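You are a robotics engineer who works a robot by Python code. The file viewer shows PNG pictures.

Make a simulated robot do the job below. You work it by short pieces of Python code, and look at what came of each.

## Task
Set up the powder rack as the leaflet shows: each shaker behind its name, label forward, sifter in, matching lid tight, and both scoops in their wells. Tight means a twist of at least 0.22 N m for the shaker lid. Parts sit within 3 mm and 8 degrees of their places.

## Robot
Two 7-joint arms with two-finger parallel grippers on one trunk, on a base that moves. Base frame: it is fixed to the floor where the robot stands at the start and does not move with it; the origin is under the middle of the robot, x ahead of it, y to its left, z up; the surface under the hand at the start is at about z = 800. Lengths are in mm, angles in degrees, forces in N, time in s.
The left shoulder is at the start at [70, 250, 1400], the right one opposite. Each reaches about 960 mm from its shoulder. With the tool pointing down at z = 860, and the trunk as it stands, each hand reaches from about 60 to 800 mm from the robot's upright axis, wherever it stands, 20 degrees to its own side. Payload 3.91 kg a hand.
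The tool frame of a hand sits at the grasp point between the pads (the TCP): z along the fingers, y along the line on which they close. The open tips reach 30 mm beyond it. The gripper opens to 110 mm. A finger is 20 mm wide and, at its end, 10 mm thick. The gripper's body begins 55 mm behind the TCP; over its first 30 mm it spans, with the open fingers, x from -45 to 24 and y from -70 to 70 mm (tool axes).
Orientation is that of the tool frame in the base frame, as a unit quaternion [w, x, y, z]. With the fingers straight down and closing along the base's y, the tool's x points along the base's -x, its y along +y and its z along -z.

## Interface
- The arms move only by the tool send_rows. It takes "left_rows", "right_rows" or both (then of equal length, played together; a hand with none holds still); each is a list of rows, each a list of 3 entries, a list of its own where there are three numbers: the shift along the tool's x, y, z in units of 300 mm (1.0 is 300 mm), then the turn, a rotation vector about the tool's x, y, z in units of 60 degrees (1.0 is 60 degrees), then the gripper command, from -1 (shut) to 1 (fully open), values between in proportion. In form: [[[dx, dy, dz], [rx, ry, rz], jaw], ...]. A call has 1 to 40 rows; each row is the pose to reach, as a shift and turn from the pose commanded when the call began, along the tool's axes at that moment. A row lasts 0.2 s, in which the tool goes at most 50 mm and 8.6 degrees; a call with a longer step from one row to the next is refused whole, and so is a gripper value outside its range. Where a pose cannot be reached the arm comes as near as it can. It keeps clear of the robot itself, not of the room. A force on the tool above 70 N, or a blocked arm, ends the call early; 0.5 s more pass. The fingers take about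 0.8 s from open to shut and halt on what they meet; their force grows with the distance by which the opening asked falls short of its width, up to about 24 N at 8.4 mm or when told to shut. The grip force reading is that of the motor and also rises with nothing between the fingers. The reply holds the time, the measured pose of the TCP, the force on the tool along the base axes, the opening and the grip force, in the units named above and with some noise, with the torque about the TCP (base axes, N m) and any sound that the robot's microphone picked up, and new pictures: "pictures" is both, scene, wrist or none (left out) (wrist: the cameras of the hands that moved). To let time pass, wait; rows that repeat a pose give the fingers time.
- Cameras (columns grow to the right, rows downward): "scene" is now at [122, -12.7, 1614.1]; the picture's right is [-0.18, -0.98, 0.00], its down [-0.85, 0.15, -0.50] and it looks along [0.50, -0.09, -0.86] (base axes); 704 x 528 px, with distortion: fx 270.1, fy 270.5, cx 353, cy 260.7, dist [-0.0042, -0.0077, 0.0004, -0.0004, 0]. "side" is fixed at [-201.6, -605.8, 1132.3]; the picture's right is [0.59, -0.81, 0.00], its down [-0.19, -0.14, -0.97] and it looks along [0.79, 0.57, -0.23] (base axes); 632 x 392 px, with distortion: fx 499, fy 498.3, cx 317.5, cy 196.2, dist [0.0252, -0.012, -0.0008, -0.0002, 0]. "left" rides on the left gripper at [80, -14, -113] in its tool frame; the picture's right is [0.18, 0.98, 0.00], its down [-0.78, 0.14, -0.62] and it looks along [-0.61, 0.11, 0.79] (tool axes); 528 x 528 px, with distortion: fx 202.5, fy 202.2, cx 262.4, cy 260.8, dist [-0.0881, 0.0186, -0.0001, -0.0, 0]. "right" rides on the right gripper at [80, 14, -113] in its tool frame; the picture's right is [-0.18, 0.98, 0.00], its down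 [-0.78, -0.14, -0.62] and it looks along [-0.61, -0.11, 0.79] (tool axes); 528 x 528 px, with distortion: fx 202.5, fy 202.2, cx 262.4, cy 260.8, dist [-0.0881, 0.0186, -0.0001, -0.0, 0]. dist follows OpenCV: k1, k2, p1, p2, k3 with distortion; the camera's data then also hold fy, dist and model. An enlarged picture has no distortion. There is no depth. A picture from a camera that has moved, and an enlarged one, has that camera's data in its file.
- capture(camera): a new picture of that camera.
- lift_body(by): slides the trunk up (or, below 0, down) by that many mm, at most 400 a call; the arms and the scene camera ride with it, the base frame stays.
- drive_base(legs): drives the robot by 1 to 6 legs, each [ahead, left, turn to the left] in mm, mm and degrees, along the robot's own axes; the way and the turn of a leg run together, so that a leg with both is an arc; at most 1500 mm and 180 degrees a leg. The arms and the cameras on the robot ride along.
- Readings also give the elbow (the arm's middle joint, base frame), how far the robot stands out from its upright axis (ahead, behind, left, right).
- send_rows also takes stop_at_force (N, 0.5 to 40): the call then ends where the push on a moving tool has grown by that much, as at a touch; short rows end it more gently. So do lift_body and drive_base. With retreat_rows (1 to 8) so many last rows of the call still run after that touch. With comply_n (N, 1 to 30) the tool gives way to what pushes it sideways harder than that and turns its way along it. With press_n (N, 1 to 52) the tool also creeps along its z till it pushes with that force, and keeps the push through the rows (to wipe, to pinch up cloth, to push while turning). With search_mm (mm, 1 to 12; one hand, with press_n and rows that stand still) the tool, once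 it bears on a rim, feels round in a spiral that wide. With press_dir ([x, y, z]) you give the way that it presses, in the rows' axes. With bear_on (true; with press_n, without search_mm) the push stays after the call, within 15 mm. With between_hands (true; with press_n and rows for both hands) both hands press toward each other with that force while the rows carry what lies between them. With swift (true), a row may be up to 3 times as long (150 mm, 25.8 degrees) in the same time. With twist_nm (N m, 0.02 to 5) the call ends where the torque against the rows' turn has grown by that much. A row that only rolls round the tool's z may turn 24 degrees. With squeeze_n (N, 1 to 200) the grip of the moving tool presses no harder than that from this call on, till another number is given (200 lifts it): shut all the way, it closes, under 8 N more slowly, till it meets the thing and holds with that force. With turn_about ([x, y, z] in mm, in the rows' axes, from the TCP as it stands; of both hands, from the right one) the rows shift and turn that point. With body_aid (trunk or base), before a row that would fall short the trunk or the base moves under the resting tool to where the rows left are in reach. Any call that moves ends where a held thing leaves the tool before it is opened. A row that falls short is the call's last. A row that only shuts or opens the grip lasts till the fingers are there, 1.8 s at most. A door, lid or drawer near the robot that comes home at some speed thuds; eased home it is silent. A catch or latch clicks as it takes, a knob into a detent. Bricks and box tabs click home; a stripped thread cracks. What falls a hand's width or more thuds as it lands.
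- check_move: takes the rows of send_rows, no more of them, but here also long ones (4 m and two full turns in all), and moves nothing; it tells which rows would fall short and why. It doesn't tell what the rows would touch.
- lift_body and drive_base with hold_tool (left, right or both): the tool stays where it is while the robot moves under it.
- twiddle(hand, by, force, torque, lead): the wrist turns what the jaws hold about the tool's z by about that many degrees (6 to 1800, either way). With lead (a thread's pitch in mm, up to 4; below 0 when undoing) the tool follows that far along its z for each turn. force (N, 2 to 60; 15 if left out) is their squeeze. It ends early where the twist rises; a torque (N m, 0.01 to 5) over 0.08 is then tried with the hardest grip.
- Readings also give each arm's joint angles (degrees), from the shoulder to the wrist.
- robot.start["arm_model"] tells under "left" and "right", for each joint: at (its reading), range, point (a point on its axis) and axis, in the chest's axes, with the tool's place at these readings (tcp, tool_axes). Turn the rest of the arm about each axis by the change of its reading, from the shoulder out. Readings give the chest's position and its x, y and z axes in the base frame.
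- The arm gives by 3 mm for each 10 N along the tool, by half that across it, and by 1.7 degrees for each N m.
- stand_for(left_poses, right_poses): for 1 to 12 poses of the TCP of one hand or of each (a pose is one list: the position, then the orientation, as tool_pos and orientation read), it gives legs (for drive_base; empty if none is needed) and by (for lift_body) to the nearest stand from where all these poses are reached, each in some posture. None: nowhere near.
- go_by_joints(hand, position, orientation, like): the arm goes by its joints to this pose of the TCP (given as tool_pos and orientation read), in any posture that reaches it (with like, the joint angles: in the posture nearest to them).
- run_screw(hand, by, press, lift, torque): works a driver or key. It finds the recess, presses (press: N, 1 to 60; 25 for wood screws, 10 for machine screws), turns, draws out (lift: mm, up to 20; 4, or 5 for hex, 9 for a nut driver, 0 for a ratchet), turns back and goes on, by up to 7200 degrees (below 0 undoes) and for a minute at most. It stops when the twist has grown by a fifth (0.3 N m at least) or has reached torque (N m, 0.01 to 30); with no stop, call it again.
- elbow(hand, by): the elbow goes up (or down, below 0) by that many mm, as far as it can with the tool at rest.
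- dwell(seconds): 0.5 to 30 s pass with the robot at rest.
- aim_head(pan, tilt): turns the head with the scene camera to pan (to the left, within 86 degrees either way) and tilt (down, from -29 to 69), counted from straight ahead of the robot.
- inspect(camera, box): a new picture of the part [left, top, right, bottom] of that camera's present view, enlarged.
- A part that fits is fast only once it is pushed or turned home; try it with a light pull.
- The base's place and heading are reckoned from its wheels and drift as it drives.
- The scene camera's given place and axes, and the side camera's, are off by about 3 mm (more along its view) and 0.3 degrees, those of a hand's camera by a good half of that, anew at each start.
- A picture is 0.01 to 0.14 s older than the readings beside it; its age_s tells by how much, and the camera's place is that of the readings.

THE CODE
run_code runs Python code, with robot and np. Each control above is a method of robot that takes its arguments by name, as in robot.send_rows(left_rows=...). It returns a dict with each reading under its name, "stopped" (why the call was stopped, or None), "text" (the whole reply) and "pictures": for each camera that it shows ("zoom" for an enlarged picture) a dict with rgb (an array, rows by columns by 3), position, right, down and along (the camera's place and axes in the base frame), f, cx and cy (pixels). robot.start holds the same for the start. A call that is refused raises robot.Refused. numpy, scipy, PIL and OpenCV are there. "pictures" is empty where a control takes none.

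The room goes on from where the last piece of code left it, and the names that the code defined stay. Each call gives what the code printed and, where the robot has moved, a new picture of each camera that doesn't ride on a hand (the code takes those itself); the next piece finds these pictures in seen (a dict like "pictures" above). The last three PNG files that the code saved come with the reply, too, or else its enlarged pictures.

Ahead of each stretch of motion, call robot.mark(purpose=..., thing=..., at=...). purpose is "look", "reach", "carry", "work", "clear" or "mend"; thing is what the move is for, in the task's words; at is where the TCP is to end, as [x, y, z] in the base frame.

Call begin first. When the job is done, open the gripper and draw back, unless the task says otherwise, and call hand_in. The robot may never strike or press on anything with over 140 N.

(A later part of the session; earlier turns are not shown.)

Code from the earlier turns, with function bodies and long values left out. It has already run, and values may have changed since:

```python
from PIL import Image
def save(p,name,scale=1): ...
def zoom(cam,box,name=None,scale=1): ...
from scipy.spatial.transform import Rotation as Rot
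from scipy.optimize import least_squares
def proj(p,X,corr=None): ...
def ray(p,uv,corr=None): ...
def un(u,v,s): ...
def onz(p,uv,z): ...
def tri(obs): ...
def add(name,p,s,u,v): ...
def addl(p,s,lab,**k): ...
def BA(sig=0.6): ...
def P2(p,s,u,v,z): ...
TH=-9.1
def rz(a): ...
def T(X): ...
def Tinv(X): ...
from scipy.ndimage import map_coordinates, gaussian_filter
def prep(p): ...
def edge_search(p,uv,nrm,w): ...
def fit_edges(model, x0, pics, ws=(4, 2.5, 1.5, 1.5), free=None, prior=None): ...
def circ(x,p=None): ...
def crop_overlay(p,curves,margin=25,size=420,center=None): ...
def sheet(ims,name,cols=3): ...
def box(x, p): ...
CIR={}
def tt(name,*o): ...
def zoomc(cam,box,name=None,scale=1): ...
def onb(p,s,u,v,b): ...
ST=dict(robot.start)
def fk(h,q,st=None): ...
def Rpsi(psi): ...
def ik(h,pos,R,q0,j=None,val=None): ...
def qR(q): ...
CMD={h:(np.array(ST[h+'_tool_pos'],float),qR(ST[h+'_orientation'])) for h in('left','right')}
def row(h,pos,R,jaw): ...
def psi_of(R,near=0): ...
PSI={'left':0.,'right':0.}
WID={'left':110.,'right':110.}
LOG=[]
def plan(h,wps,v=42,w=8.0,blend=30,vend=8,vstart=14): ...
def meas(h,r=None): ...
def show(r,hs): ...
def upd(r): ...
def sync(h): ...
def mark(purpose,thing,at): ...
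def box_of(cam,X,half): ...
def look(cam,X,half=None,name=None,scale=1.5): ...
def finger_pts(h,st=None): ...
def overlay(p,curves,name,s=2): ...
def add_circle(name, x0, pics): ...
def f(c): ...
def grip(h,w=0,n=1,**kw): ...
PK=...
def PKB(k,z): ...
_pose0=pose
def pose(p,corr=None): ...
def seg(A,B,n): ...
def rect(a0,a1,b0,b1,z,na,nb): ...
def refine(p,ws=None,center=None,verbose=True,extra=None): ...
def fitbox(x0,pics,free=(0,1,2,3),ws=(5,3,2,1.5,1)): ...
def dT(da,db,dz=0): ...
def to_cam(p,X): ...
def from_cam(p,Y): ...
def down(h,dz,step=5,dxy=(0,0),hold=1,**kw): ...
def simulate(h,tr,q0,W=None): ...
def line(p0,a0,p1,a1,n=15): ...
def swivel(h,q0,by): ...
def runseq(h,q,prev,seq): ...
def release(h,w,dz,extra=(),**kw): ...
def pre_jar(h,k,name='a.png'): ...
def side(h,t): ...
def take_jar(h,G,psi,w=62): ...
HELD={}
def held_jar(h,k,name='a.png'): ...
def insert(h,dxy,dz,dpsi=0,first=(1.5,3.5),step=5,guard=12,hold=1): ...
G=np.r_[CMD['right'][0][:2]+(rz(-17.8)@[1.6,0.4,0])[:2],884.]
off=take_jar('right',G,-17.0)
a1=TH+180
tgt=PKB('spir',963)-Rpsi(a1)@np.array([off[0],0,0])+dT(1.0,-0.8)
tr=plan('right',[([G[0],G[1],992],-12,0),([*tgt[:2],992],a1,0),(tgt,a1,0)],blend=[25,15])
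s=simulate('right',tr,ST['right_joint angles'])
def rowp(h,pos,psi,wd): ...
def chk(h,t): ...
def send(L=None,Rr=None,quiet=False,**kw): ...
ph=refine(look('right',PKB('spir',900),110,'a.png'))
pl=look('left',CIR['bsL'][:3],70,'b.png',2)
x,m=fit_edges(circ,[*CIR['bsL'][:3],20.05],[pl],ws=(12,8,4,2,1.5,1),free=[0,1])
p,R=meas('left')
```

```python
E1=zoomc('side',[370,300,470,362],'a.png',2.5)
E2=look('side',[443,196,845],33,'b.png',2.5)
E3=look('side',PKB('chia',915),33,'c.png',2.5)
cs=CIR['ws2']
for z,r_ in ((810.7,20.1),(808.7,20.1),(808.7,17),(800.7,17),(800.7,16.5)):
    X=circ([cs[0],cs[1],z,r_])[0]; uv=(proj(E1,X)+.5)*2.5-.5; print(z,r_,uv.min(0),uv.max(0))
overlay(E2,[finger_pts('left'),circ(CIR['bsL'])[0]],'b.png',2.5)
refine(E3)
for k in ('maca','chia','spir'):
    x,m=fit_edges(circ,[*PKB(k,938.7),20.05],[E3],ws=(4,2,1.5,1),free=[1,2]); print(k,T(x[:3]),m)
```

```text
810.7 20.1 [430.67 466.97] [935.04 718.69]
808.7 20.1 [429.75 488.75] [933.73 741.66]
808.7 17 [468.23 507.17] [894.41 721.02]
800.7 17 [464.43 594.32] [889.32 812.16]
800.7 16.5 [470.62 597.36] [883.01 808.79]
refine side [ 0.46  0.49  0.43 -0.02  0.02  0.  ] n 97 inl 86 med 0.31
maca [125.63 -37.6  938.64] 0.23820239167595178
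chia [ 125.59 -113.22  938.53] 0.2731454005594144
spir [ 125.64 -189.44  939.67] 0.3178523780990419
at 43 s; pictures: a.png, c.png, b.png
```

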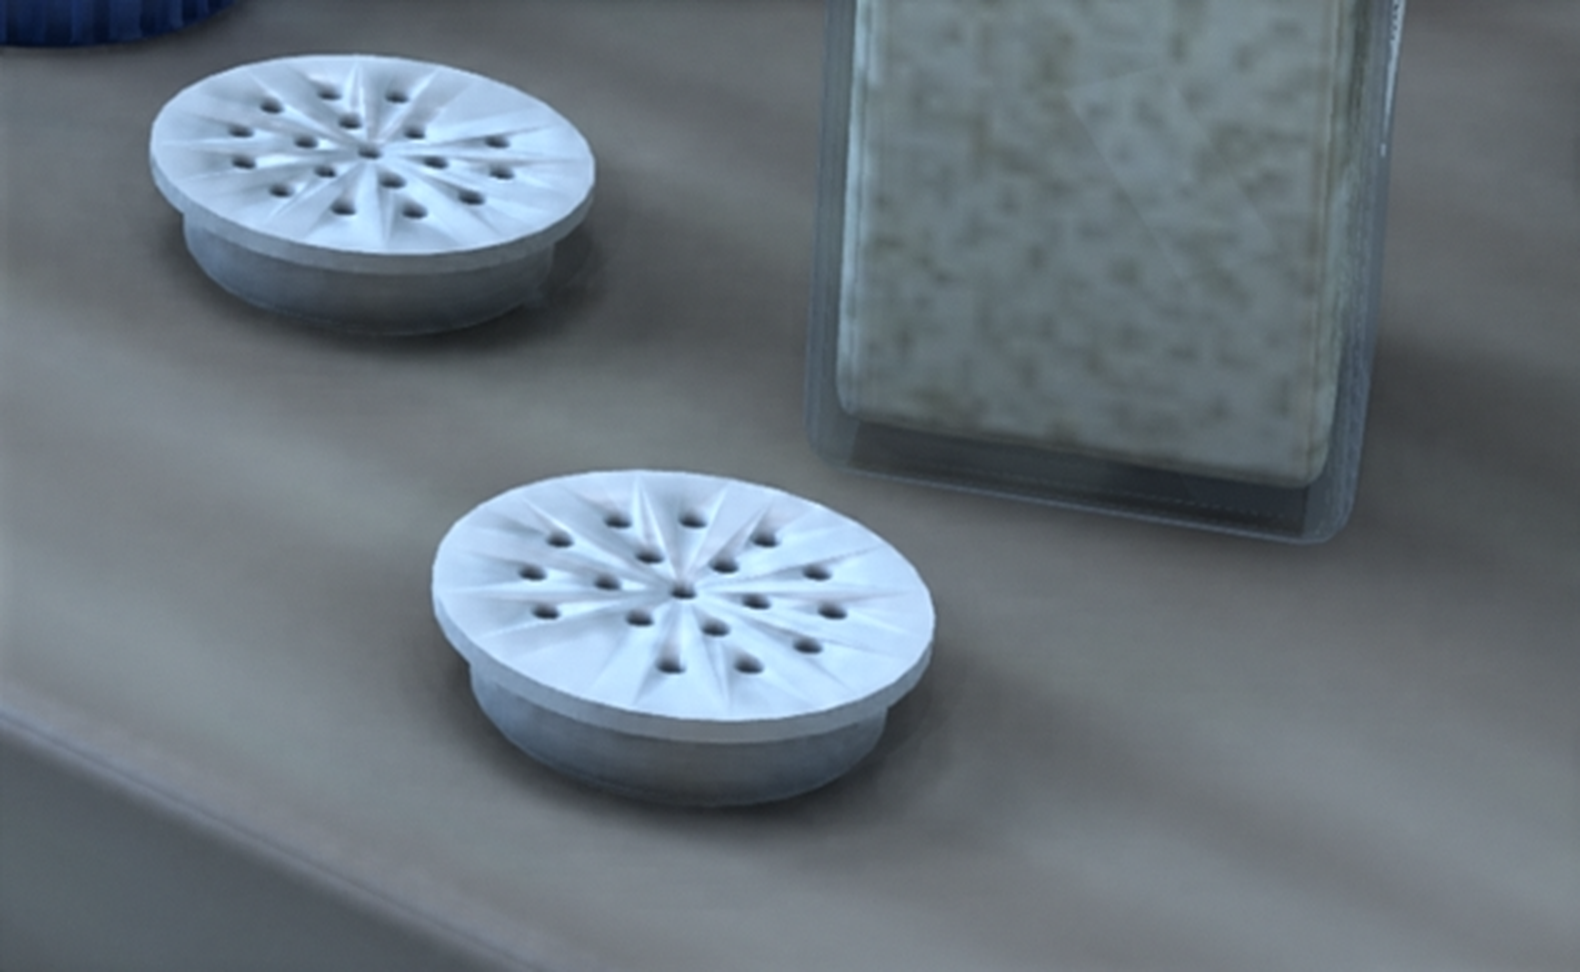

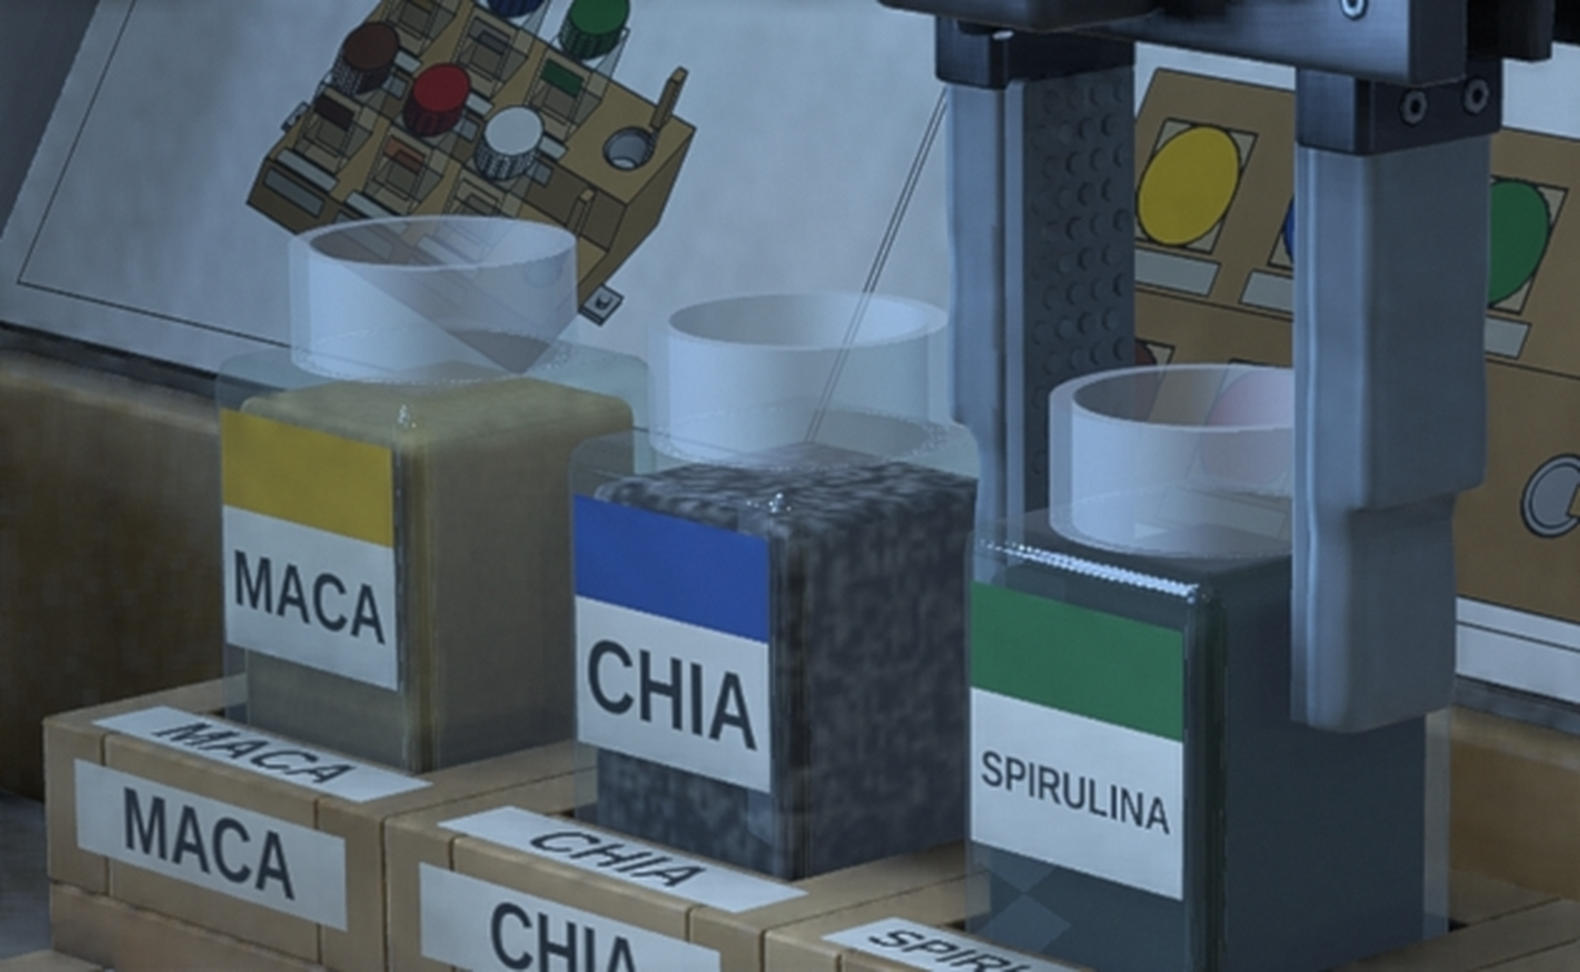

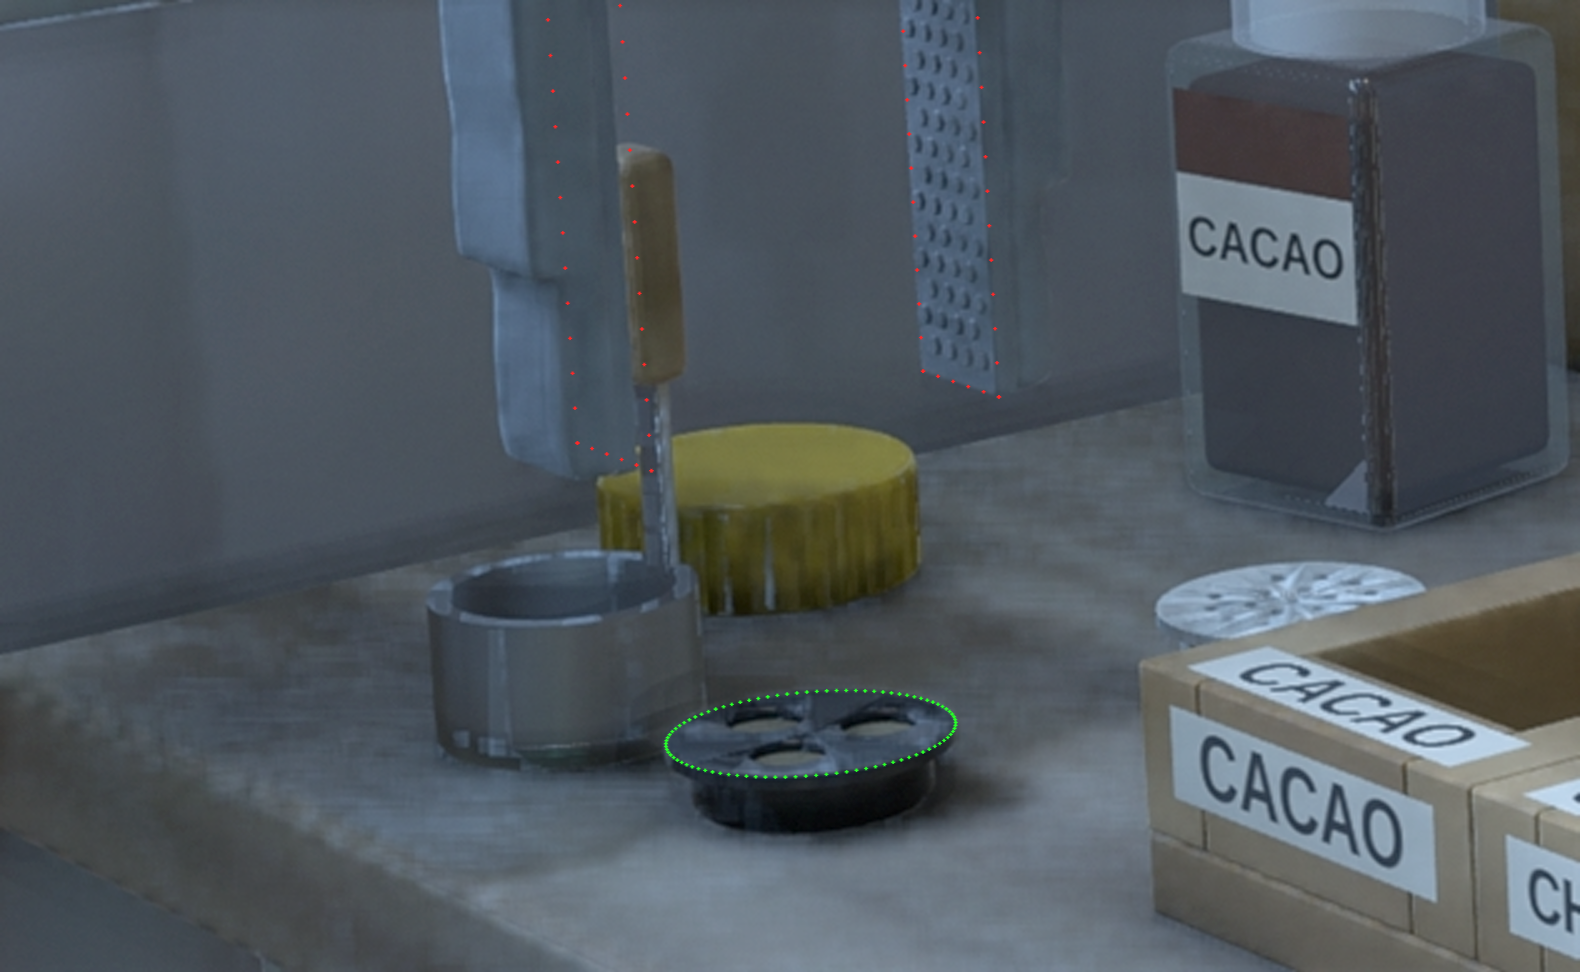

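```python
Xh=onz(pl,un(536.3,531,2),809.8); p,R=meas('left'); o=R.T@(Xh-p); print('bsL in tool',o,p)
GL=np.r_[CMD['left'][0][:2]+(R@np.array([np.clip(o[0],-2,2)*0.8,o[1]+1.0,0]))[:2],834.0]; print(GL)
p0=CMD['right'][0]-[0,0,1.5]; w1=CIR['ws1'][:2]
t0=[(p0,PSI['right'],0)]
keep=CMD['right']; CMD['right']=(p0,keep[1])
trr=t0+release('right',58,60,extra=[([*w1,950],TH+90,54),([*w1,870],TH+90,54)],blend=[16,45]); CMD['right']=keep
for p,a,w in trr: print(T(p).round(0),round(a),round(w),end=' | ')
tl=plan('left',[(GL,PSI['left'],52)],v=20)
tl=[(CMD['left'][0],PSI['left'],WID['left'])]*(len(trr)-len(tl))+tl
assert chk('right',trr)
mark('reach','black sifter',GL)
r=send(L=tl,Rr=trr)
E2=look('side',[443,196,825],33); overlay(E2,[finger_pts('left'),circ(CIR['bsL'])[0]],'a.png',2.5)
E4=look('side',[*w1,835],40); overlay(E4,[finger_pts('right'),circ(CIR['ws1'])[0]],'b.png',2.5)
pr=look('right',CIR['ws1'][:3],70,'c.png',2)
x,m=fit_edges(circ,[*CIR['ws1'][:3],20.1],[pr],ws=(12,8,4,2,1.5,1),free=[0,1]); p,R=meas('right'); print(x,m,'in tool',R.T@(x[:3]-p))
```

```text
bsL in tool [ 2.31  0.48 76.89] [443.4 197.1 886.7]
[444.78 197.88 834.  ]
[ 128. -189.  929.] 171 0 | [ 128. -189.  929.] 171 58 | [ 128. -189.  929.] 171 58 | [ 128. -189.  945.] 171 58 | [ 128. -189.  973.] 171 58 | [ 120. -207.  986.] 165 58 | [ 111. -229.  983.] 157 57 | [ 102. -250.  979.] 149 57 | [  93. -272.  976.] 141 57 | [  84. -293.  973.] 133 56 | [  75. -314.  969.] 125 56 | [  66. -336.  966.] 117 56 | [  57. -357.  962.] 110 55 | [  48. -379.  959.] 102 55 | [  38. -400.  955.] 94 55 | [  30. -421.  945.] 86 54 | [  24. -434.  920.] 81 54 | [  23. -436.  896.] 81 54 | [  23. -436.  879.] 81 54 | [  23. -436.  870.] 81 54 | check right every row is in reach
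left pos [444.8 196.2 836.3] T [ -4.83  75.56 836.3 ] err [ 0.02 -1.68  2.3 ] rot err [-0.09 -0.07 -0.07] psi -99.1 w 52.8 grip 0.0 F [-0.2, 0.1, -0.2] M [0.04, -0.01, -0.01]
   q [8.1, 25.1, -35.5, 99.6, 25.0, -90.9, -62.9] elbowT [-340.09  238.28 1038.2 ]
right pos [ 388.5 -311.9  871.8] T [  19.94 -435.05  871.8 ] err [-3.38  1.12  1.8 ] rot err [ 0.22 -0.26 -0.07] psi 80.9 w 54.4 grip 0.0 F [0.6, -0.1, -0.8] M [0.01, 0.03, 0.0]
   q [30.1, 59.4, -73.4, 111.7, 47.9, -68.1, -24.6] elbowT [-139.32 -735.02 1208.5 ]
t 48.8 stopped: None {"left joints allow a turn about the tool's z of": [140.0, -140.0], "right joints allow a turn about the tool's z of": [270.0, -160.0]} [2.5, -1.0, 1398.7] [0.4, -3.0, -0.0]
[ 392.38 -312.61  810.71   20.1 ] 0.2238470837495512 in tool [ 0.36 -3.71 61.11]
at 49 s; pictures: scene, side, a.png, b.png, c.png
```

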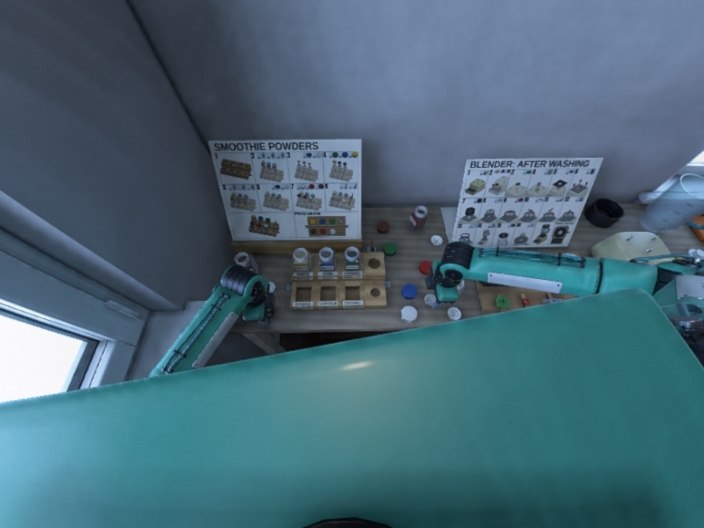

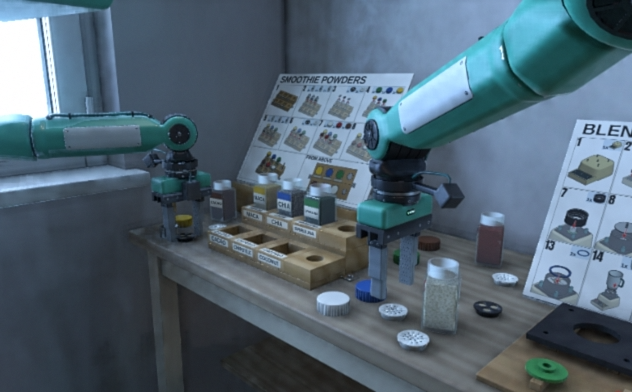

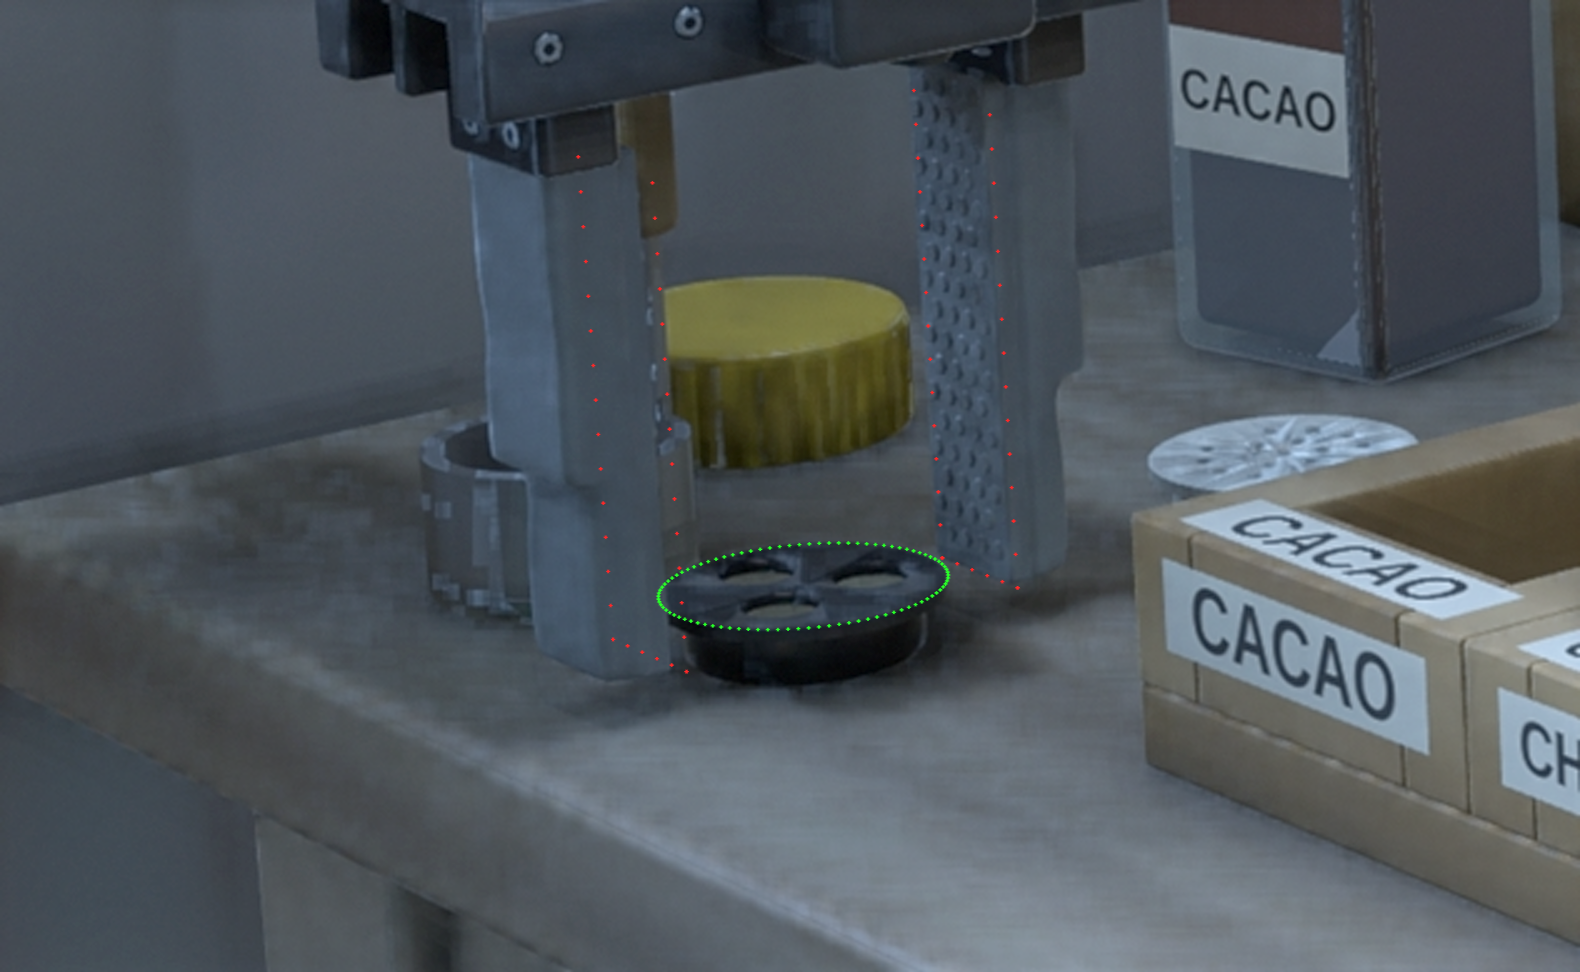

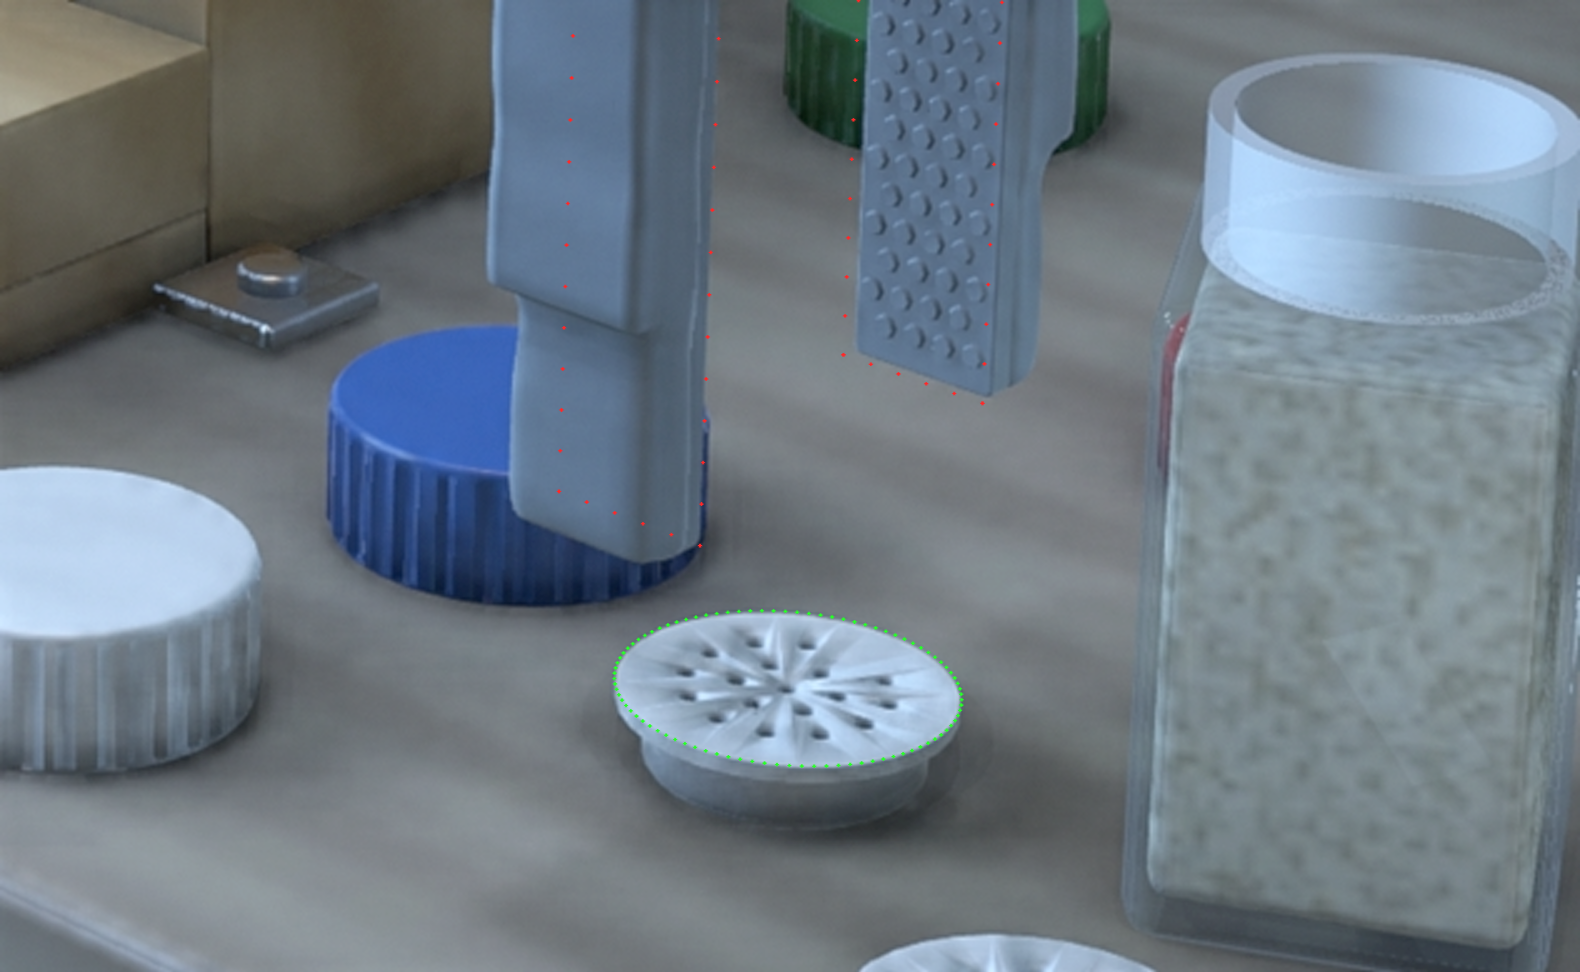

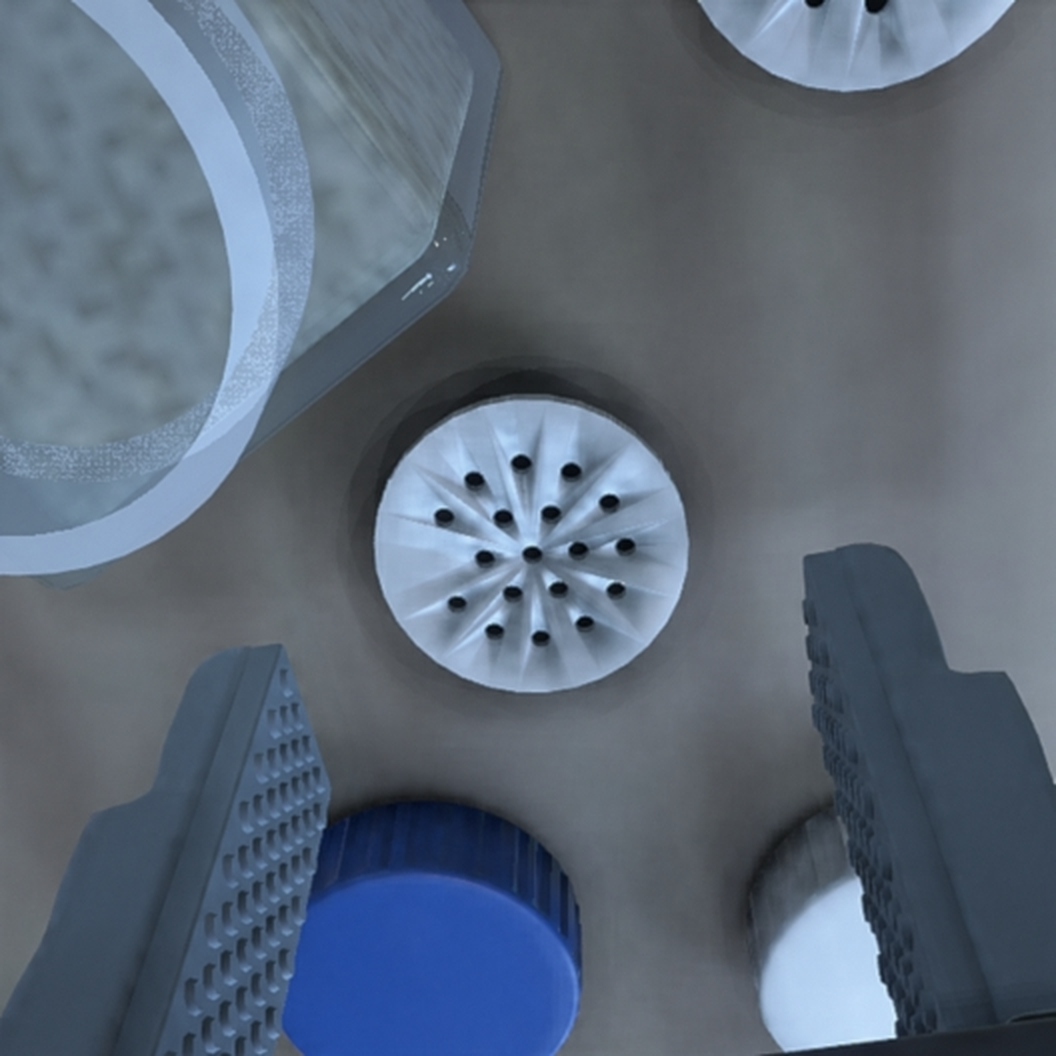

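```python
def necks(ks,z,r0=20.05,name='c.png',ws=(4,2,1.5,1)):
    c=np.mean([PKB(k,z-15) for k in ks],0); ps=refine(look('scene',c,44)); pd=refine(look('side',c,36)); ims=[]
    for k in ks:
        x,m=fit_edges(circ,[*PKB(k,z),r0],[ps,pd],ws=ws,free=[0,1,2]); NK[k]=x[:3]; print(k,T(x[:3])-[*PK[k],0],round(m,2))
        ims+=[crop_overlay(p,[circ(x)[0][::2]],14,300) for p in (ps,pd)]
    sheet(ims,name,6)
NK={}
necks(['maca','chia','spir'],938.6)
r=grip('left'); assert 37<r['left_width']<42.5
def held_disc(h,z,r0,ws=(14,8,4,2,1.5,1),name=None):
    p,R=meas(h); ph=look(h,[p[0],p[1],z],70)
    x,m=fit_edges(circ,[p[0],p[1],z,r0],[ph],ws=ws,free=[0,1]); x2,m2=fit_edges(circ,x,[ph],ws=(2,1.5,1),free=[0,1,2])
    off=R.T@(x[:3]-p); print('disc in tool',off,round(m,2),'| free z',R.T@(x2[:3]-p),round(m2,2))
    HELD[h]=(to_cam(ph,x[:3]),off,ph,x)
    if name: Image.fromarray(crop_overlay(ph,[circ(x)[0][::2]],70,800)).save(name)
    return off
off=held_disc('left',810.7,20.0,name='b.png')
```

```text
refine scene [ 0.16 -0.12  0.24 -0.    0.    0.01] n 120 inl 116 med 0.29
refine side [ 0.39  0.53  0.33 -0.02  0.02  0.  ] n 92 inl 84 med 0.31
maca [ -0.13  -0.29 938.65] 0.19
chia [ -0.     0.08 938.49] 0.22
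spir [ -0.04   0.07 938.54] 0.18
left pos [445.  196.4 836.6] T [ -4.66  75.79 836.6 ] err [ 0.22 -1.48  2.6 ] rot err [0.   0.   0.18] psi -99.1 w 38.7 grip 23.6 F [0.3, 0.1, -0.1] M [-0.02, -0.02, 0.01]
   q [8.2, 25.1, -35.6, 99.5, 25.1, -91.2, -62.9] elbowT [-340.09  238.28 1038.2 ]
t 49.8 stopped: None {"left joints allow a turn about the tool's z of": [140.0, -140.0]} [2.6, -1.0, 1398.7] [0.4, -3.0, -0.0]
disc in tool [ 1.29 -0.65 25.9 ] 0.46 | free z [ 0.99 -0.65 26.49] 0.26
at 50 s; pictures: scene, side, c.png, b.png
```

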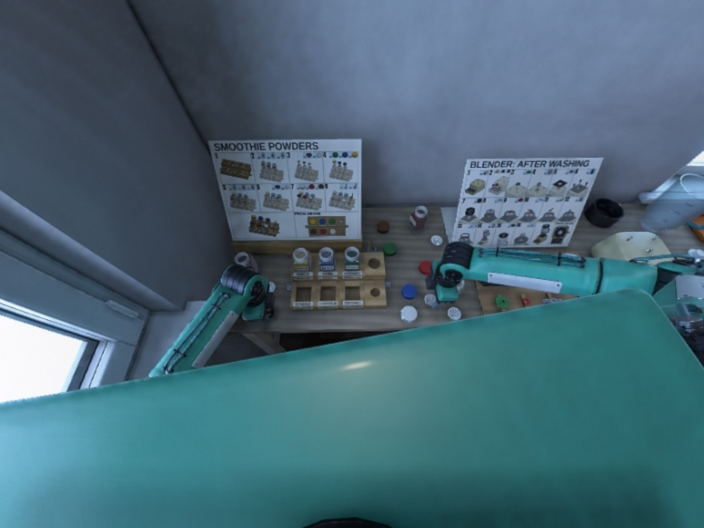

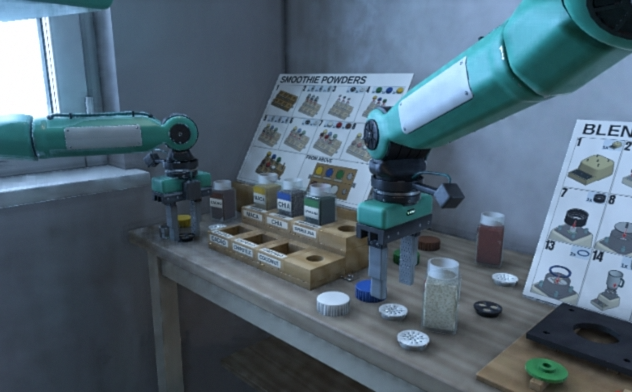

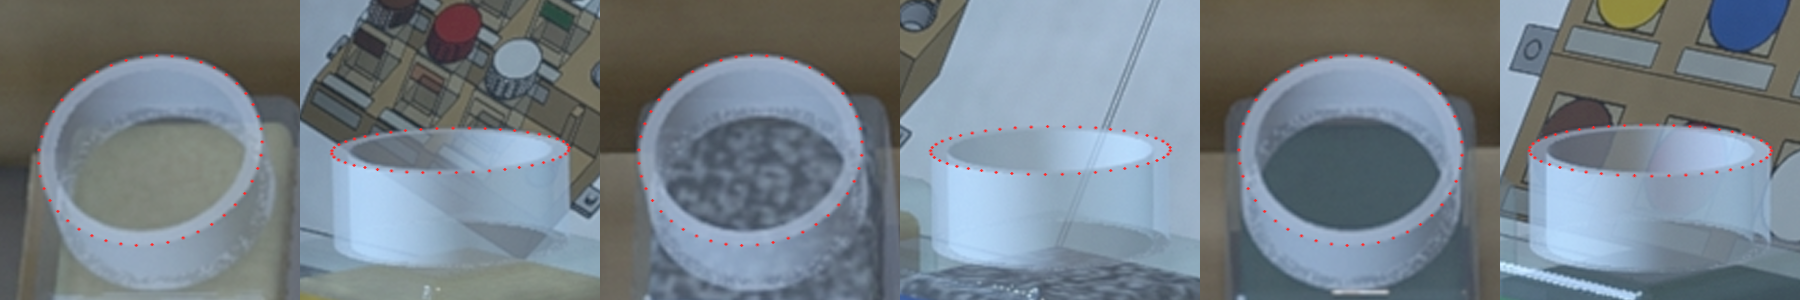

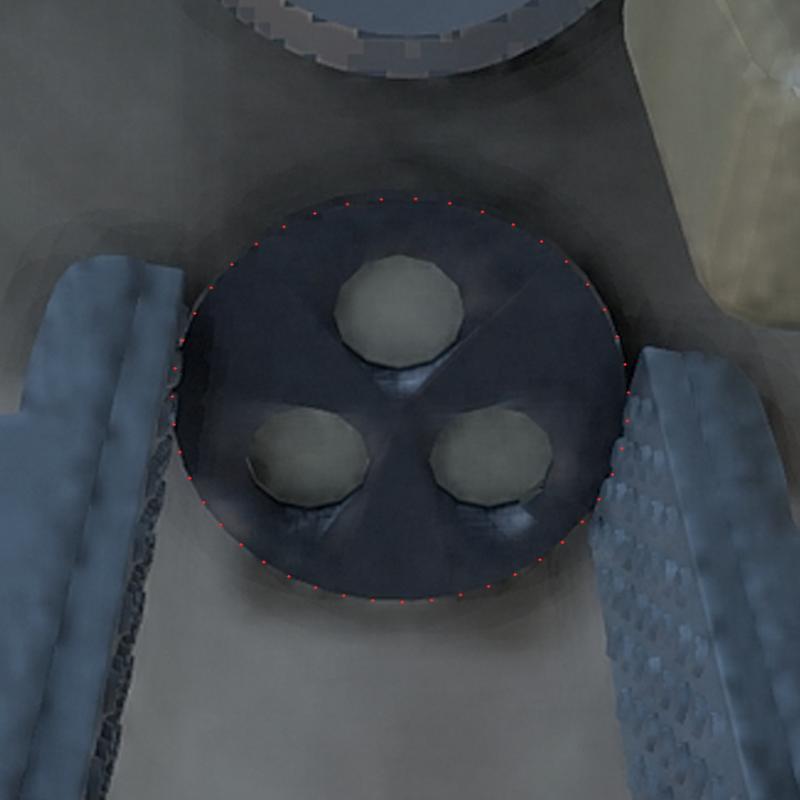

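```python
def over(k,z,psi,off,bias=(0,0)):
    return np.r_[NK[k][:2],z]-Rpsi(psi)@np.array([off[0],0,0])+dT(*bias)
tgt=over('chia',977.5,TH-90,off,(0.5,2.0)); p0=CMD['left'][0]
tr=plan('left',[(p0+[0,0,85],TH-90,0),(Tinv([45,0,996]),TH-90,0),([*tgt[:2],996],TH-90,0),(tgt,TH-90,0)],blend=[30,40,12])
assert chk('left',tr)
mark('carry','black sifter',tgt-[0,0,11])
r=send(L=tr)
def held_over(h,k,r0,zdrop,name='a.png',fit=True):
    """held disc (top circle radius r0) against neck k"""
    p,R=meas(h); c=np.r_[NK[k][:2],NK[k][2]+5]
    ph=refine(look(h,c+[0,0,-25],130),extra=None); ps=refine(look('scene',c-[0,0,25],44)); pd=refine(look('side',c-[0,0,25],36))
    n0=from_cam(ph,HELD[h][0]); print('held top by hand cam - neck',T(n0)-T(NK[k]))
    xs,m=fit_edges(circ,[*n0,r0],[ph],ws=(3,2,1.5,1),free=[0,1]); print('  refit',T(xs[:3])-T(NK[k]),round(m,2))
    x2,m=fit_edges(circ,[*n0,r0],[ps,pd],ws=(4,3,2,1.5,1),free=[0,1,2]); print('  fixed cams',T(x2[:3])-T(NK[k]),round(m,2))
    ims=[crop_overlay(q,[circ([*n0,r0])[0][::2],circ([*NK[k],20.05])[0][::2]],22,620) for q in (ph,ps,pd)]
    sheet(ims,name)
    return ph,ps,pd,n0
_=held_over('left','chia',20.0,10)
```

```text
check left every row is in reach
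left pos [543.6 -10.4 979. ] T [ 125.4  -112.82  979.  ] err [-0.74 -0.19  1.5 ] rot err [-0.09 -0.07  0.18] psi -99.1 w 38.7 grip 24.3 F [0.6, -0.1, -0.6] M [-0.01, 0.01, 0.01]
   q [41.1, 9.0, -58.5, 87.7, 39.5, -102.1, -40.3] elbowT [-124.42  156.36 1107.1 ]
t 52.7 stopped: None {"left joints allow a turn about the tool's z of": [150.0, -130.0]} [4.8, -2.7, 1400.6] [0.4, -3.0, -0.0]
refine left [ 2.71  1.46 -2.24 -0.93  0.57 -0.6 ] n 180 inl 96 med 0.59
refine scene [ 0.26 -0.07  0.02 -0.01  0.    0.02] n 120 inl 118 med 0.29
refine side [ 0.26  0.2   0.32 -0.01  0.02  0.01] n 101 inl 95 med 0.33
held top by hand cam - neck [-1.51 -0.62 12.49]
  refit [-1.76 -0.54 12.49] 0.3
  fixed cams [-0.91 -0.65 12.25] 0.48
at 53 s; pictures: scene, side, a.png
```

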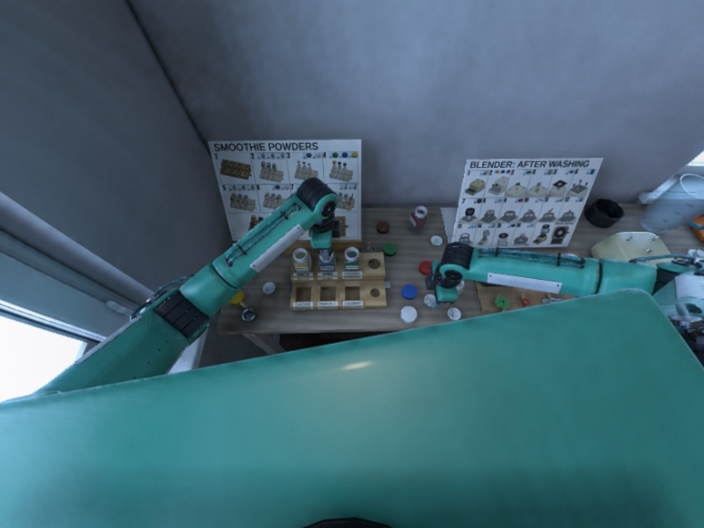

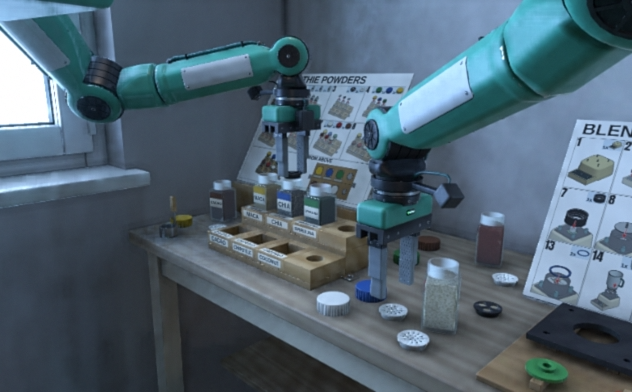

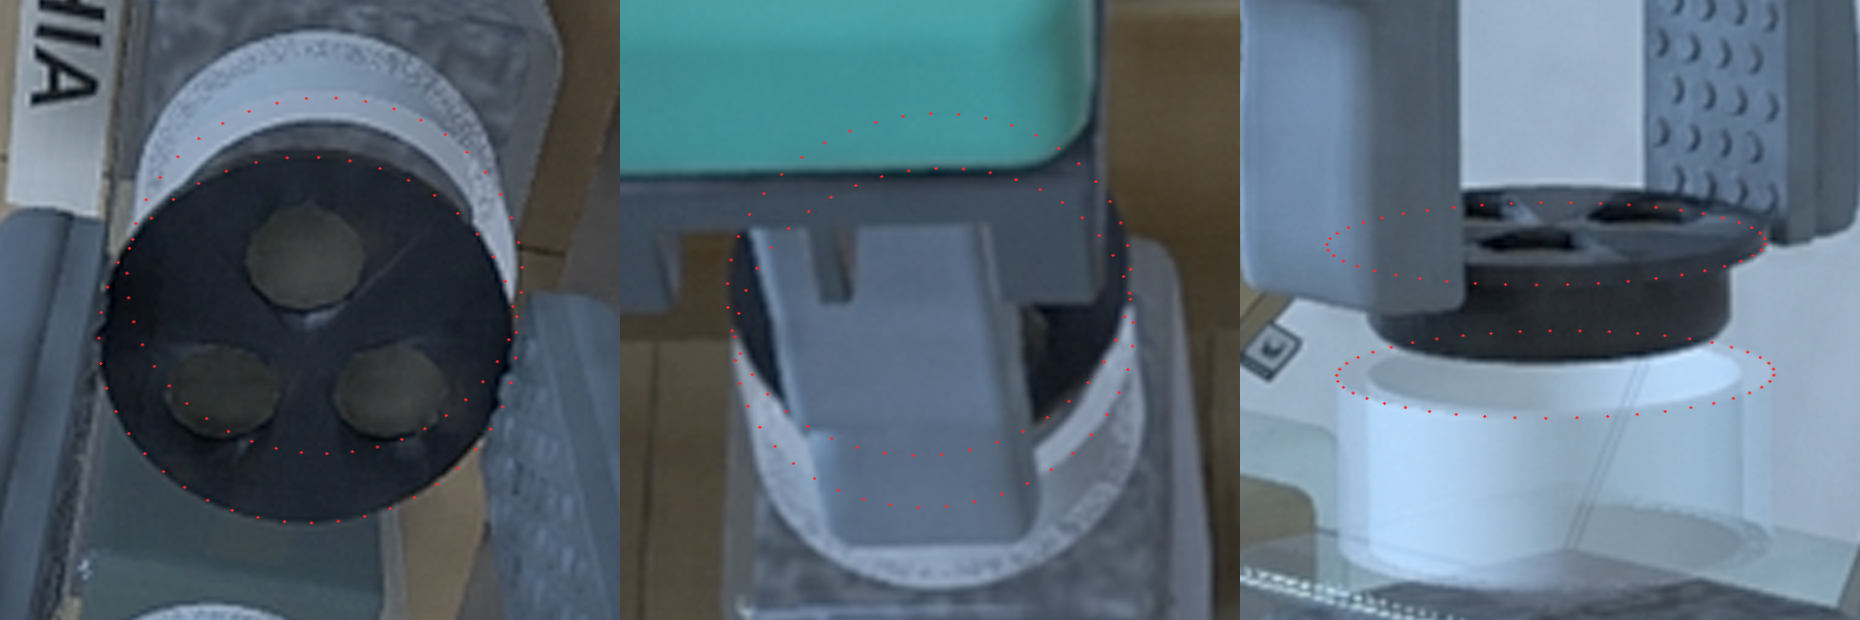

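```python
# rack model with inward normals
def build_rk():
    P=[];Tn=[];N=[]
    for bc in (-37.27,-113.24,-189.16):
        for a0,a1,z in ((2.42,15.28,837.1),(86.4,99.15,871.0)):
            for (X,t),n in zip(rect(a0,a1,bc-29.95,bc+29.95,z,8,22),([0,1,0],[0,-1,0],[1,0,0],[-1,0,0])):
                P.append(X);Tn.append(t);N.append(np.tile(n,(len(X),1)))
    R=rz(TH); return Tinv(np.concatenate(P)),np.concatenate(Tn)@R.T,np.concatenate(N)@R.T
RKX,RKT,RKN=build_rk()
INRACK={'maca':938.6,'chia':938.6,'spir':938.6}
def hits(o,X,c,R,lo,hi):
    a=(o-c)@R; d=(X-c)@R-a; d=np.where(np.abs(d)<1e-9,1e-9,d)
    t0=(np.array(lo)-a)/d; t1=(np.array(hi)-a)/d
    tn=np.minimum(t0,t1).max(1); tf=np.maximum(t0,t1).min(1); return (tn<tf)&(tn<0.995)&(tf>0)
def occluded(p,X,skip=()):
    o,_=pose(p); m=np.zeros(len(X),bool)
    for k,zt in INRACK.items():
        if k not in skip: m|=hits(o,X,PKB(k,zt),rz(TH),[-24,-24,-92],[24,24,5])
    m|=hits(o,X,Tinv([0,0,0]),rz(TH),[84,-291,800],[167,0,870])
    for h in ('left','right'):
        c,R=meas(h); w=ST[h+'_width']/2
        m|=hits(o,X,c,R,[-13,w-2,-55],[13,w+17,32])|hits(o,X,c,R,[-13,-w-17,-55],[13,-w+2,32])|hits(o,X,c,R,[-27,-62,-105],[27,62,-52])
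        if ST[h+'_grip_force']>3: m|=hits(o,X,c,R,[-26,-26,HOLDZ[h][0]],[26,26,HOLDZ[h][1]])
    return m
HOLDZ={'left':(22,38),'right':(22,38)}
def refine(p,ws=None,verbose=True,extra=None):
    o,R=_pose0(p); hand=p['cam'] in('left','right')
    p['fixc']=o.copy(); p['fix']=np.zeros(6)
    if hand: p['fixc']=meas(p['cam'])[0]
    sg=np.array([1.5,1.5,1.5,.25,.25,.25]) if hand else np.array([.7,.7,.7,.05,.05,.05])
    keep=(((RKX-o)@R[:,2])>30)&~occluded(p,RKX); X,Tn,N=RKX[keep],RKT[keep],RKN[keep]
    g=prep(p); lum=g[...,2]; chroma=gaussian_filter((g[...,2]-g[...,0])/(g.sum(-1)+.05),0.8); H,W=lum.shape
    ok=np.zeros(1,bool); e=np.zeros(1)
    for w in ws or ((10,5,2.5,1.5) if hand else (3,2,1.5)):
        uv=proj(p,X); d=proj(p,X+0.05*Tn)-uv; d/=np.linalg.norm(d,axis=1)[:,None]; n=np.stack([-d[:,1],d[:,0]],1)
        n*=np.sign(((proj(p,X+0.05*N)-uv)*n).sum(1))[:,None]
        t=np.arange(-w-1,w+1.01,0.25); Q=uv[:,None]+t[None,:,None]*n[:,None]
        V=map_coordinates(chroma if w>4 else lum,[Q[...,1],Q[...,0]],order=1,mode='nearest'); D=V[:,4:]-V[:,:-4]; tt_=t[2:-2]
        j=np.clip(D.argmax(1),1,len(tt_)-2); i=np.arange(len(uv)); a,b,c=D[i,j-1],D[i,j],D[i,j+1]
        off=tt_[j]+0.25*np.clip(0.5*(a-c)/np.minimum(a-2*b+c,-1e-9),-1,1)
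        ok=(uv[:,0]>4)&(uv[:,0]<W-5)&(uv[:,1]>4)&(uv[:,1]<H-5)
        if ok.sum()<8: print('refine: rack not in view',p['cam']); return p
        ok&=b>0.35*np.percentile(b[ok],70); tg=uv+off[:,None]*n; sc=max(w/4,0.4)
        def res(f):
            p['fix']=f; e=((proj(p,X[ok])-tg[ok])*n[ok]).sum(1)
            return np.r_[0.6*np.sign(e)*np.sqrt(np.log1p((e/sc)**2)),f/sg]
        s=least_squares(res,p['fix']); p['fix']=s.x
        e=((proj(p,X[ok])-tg[ok])*n[ok]).sum(1)
    if verbose: print('refine',p['cam'],p['fix'],'n',ok.sum(),'inl',(np.abs(e)<0.7).sum(),'med',np.round(np.median(np.abs(e)),2))
    return p
ph,ps,pd,n0=_
for q in (ph,ps,pd): refine(q)
n0=from_cam(ph,HELD['left'][0]); print(T(n0)-T(NK['chia']))
n1=from_cam(ph,to_cam(HELD['left'][2],meas('left',LOG[-2])[0]+meas('left',LOG[-2])[1]@np.array([0.99,-0.65,26.49]))); print(T(n1)-T(NK['chia']))
for k in ('maca','chia'):
    x,m=fit_edges(circ,[*NK[k],20.05],[ph],ws=(2,1.5,1),free=[0,1]); print(k,T(x[:3])-T(NK[k]),m)
overlay(ph,[RKX,circ([*n0,20])[0],circ([*NK['chia'],20.05])[0],circ([*NK['maca'],20.05])[0]],'a.png')
sheet([crop_overlay(q,[circ([*n0,20])[0][::2],circ([*NK['chia'],20.05])[0][::2],circ([*(n0-[0,0,10]),16.6])[0][::2]],22,620) for q in (ph,ps,pd)],'b.png')
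```

```text
refine left [ 0.75 -1.43  0.49 -0.08 -0.1   0.05] n 220 inl 219 med 0.22
refine scene [ 0.24 -0.05 -0.09 -0.01 -0.    0.01] n 180 inl 175 med 0.32
refine side [ 0.22  0.19  0.27 -0.01  0.01  0.01] n 149 inl 143 med 0.25
[-1.09 -1.19 13.92]
[-1.09 -1.49 13.33]
maca [ 0.18 -0.21  0.  ] 0.21421167366610183
chia [ 0.03 -0.46  0.  ] 0.43366583840474426
at 53 s; pictures: a.png, b.png
```

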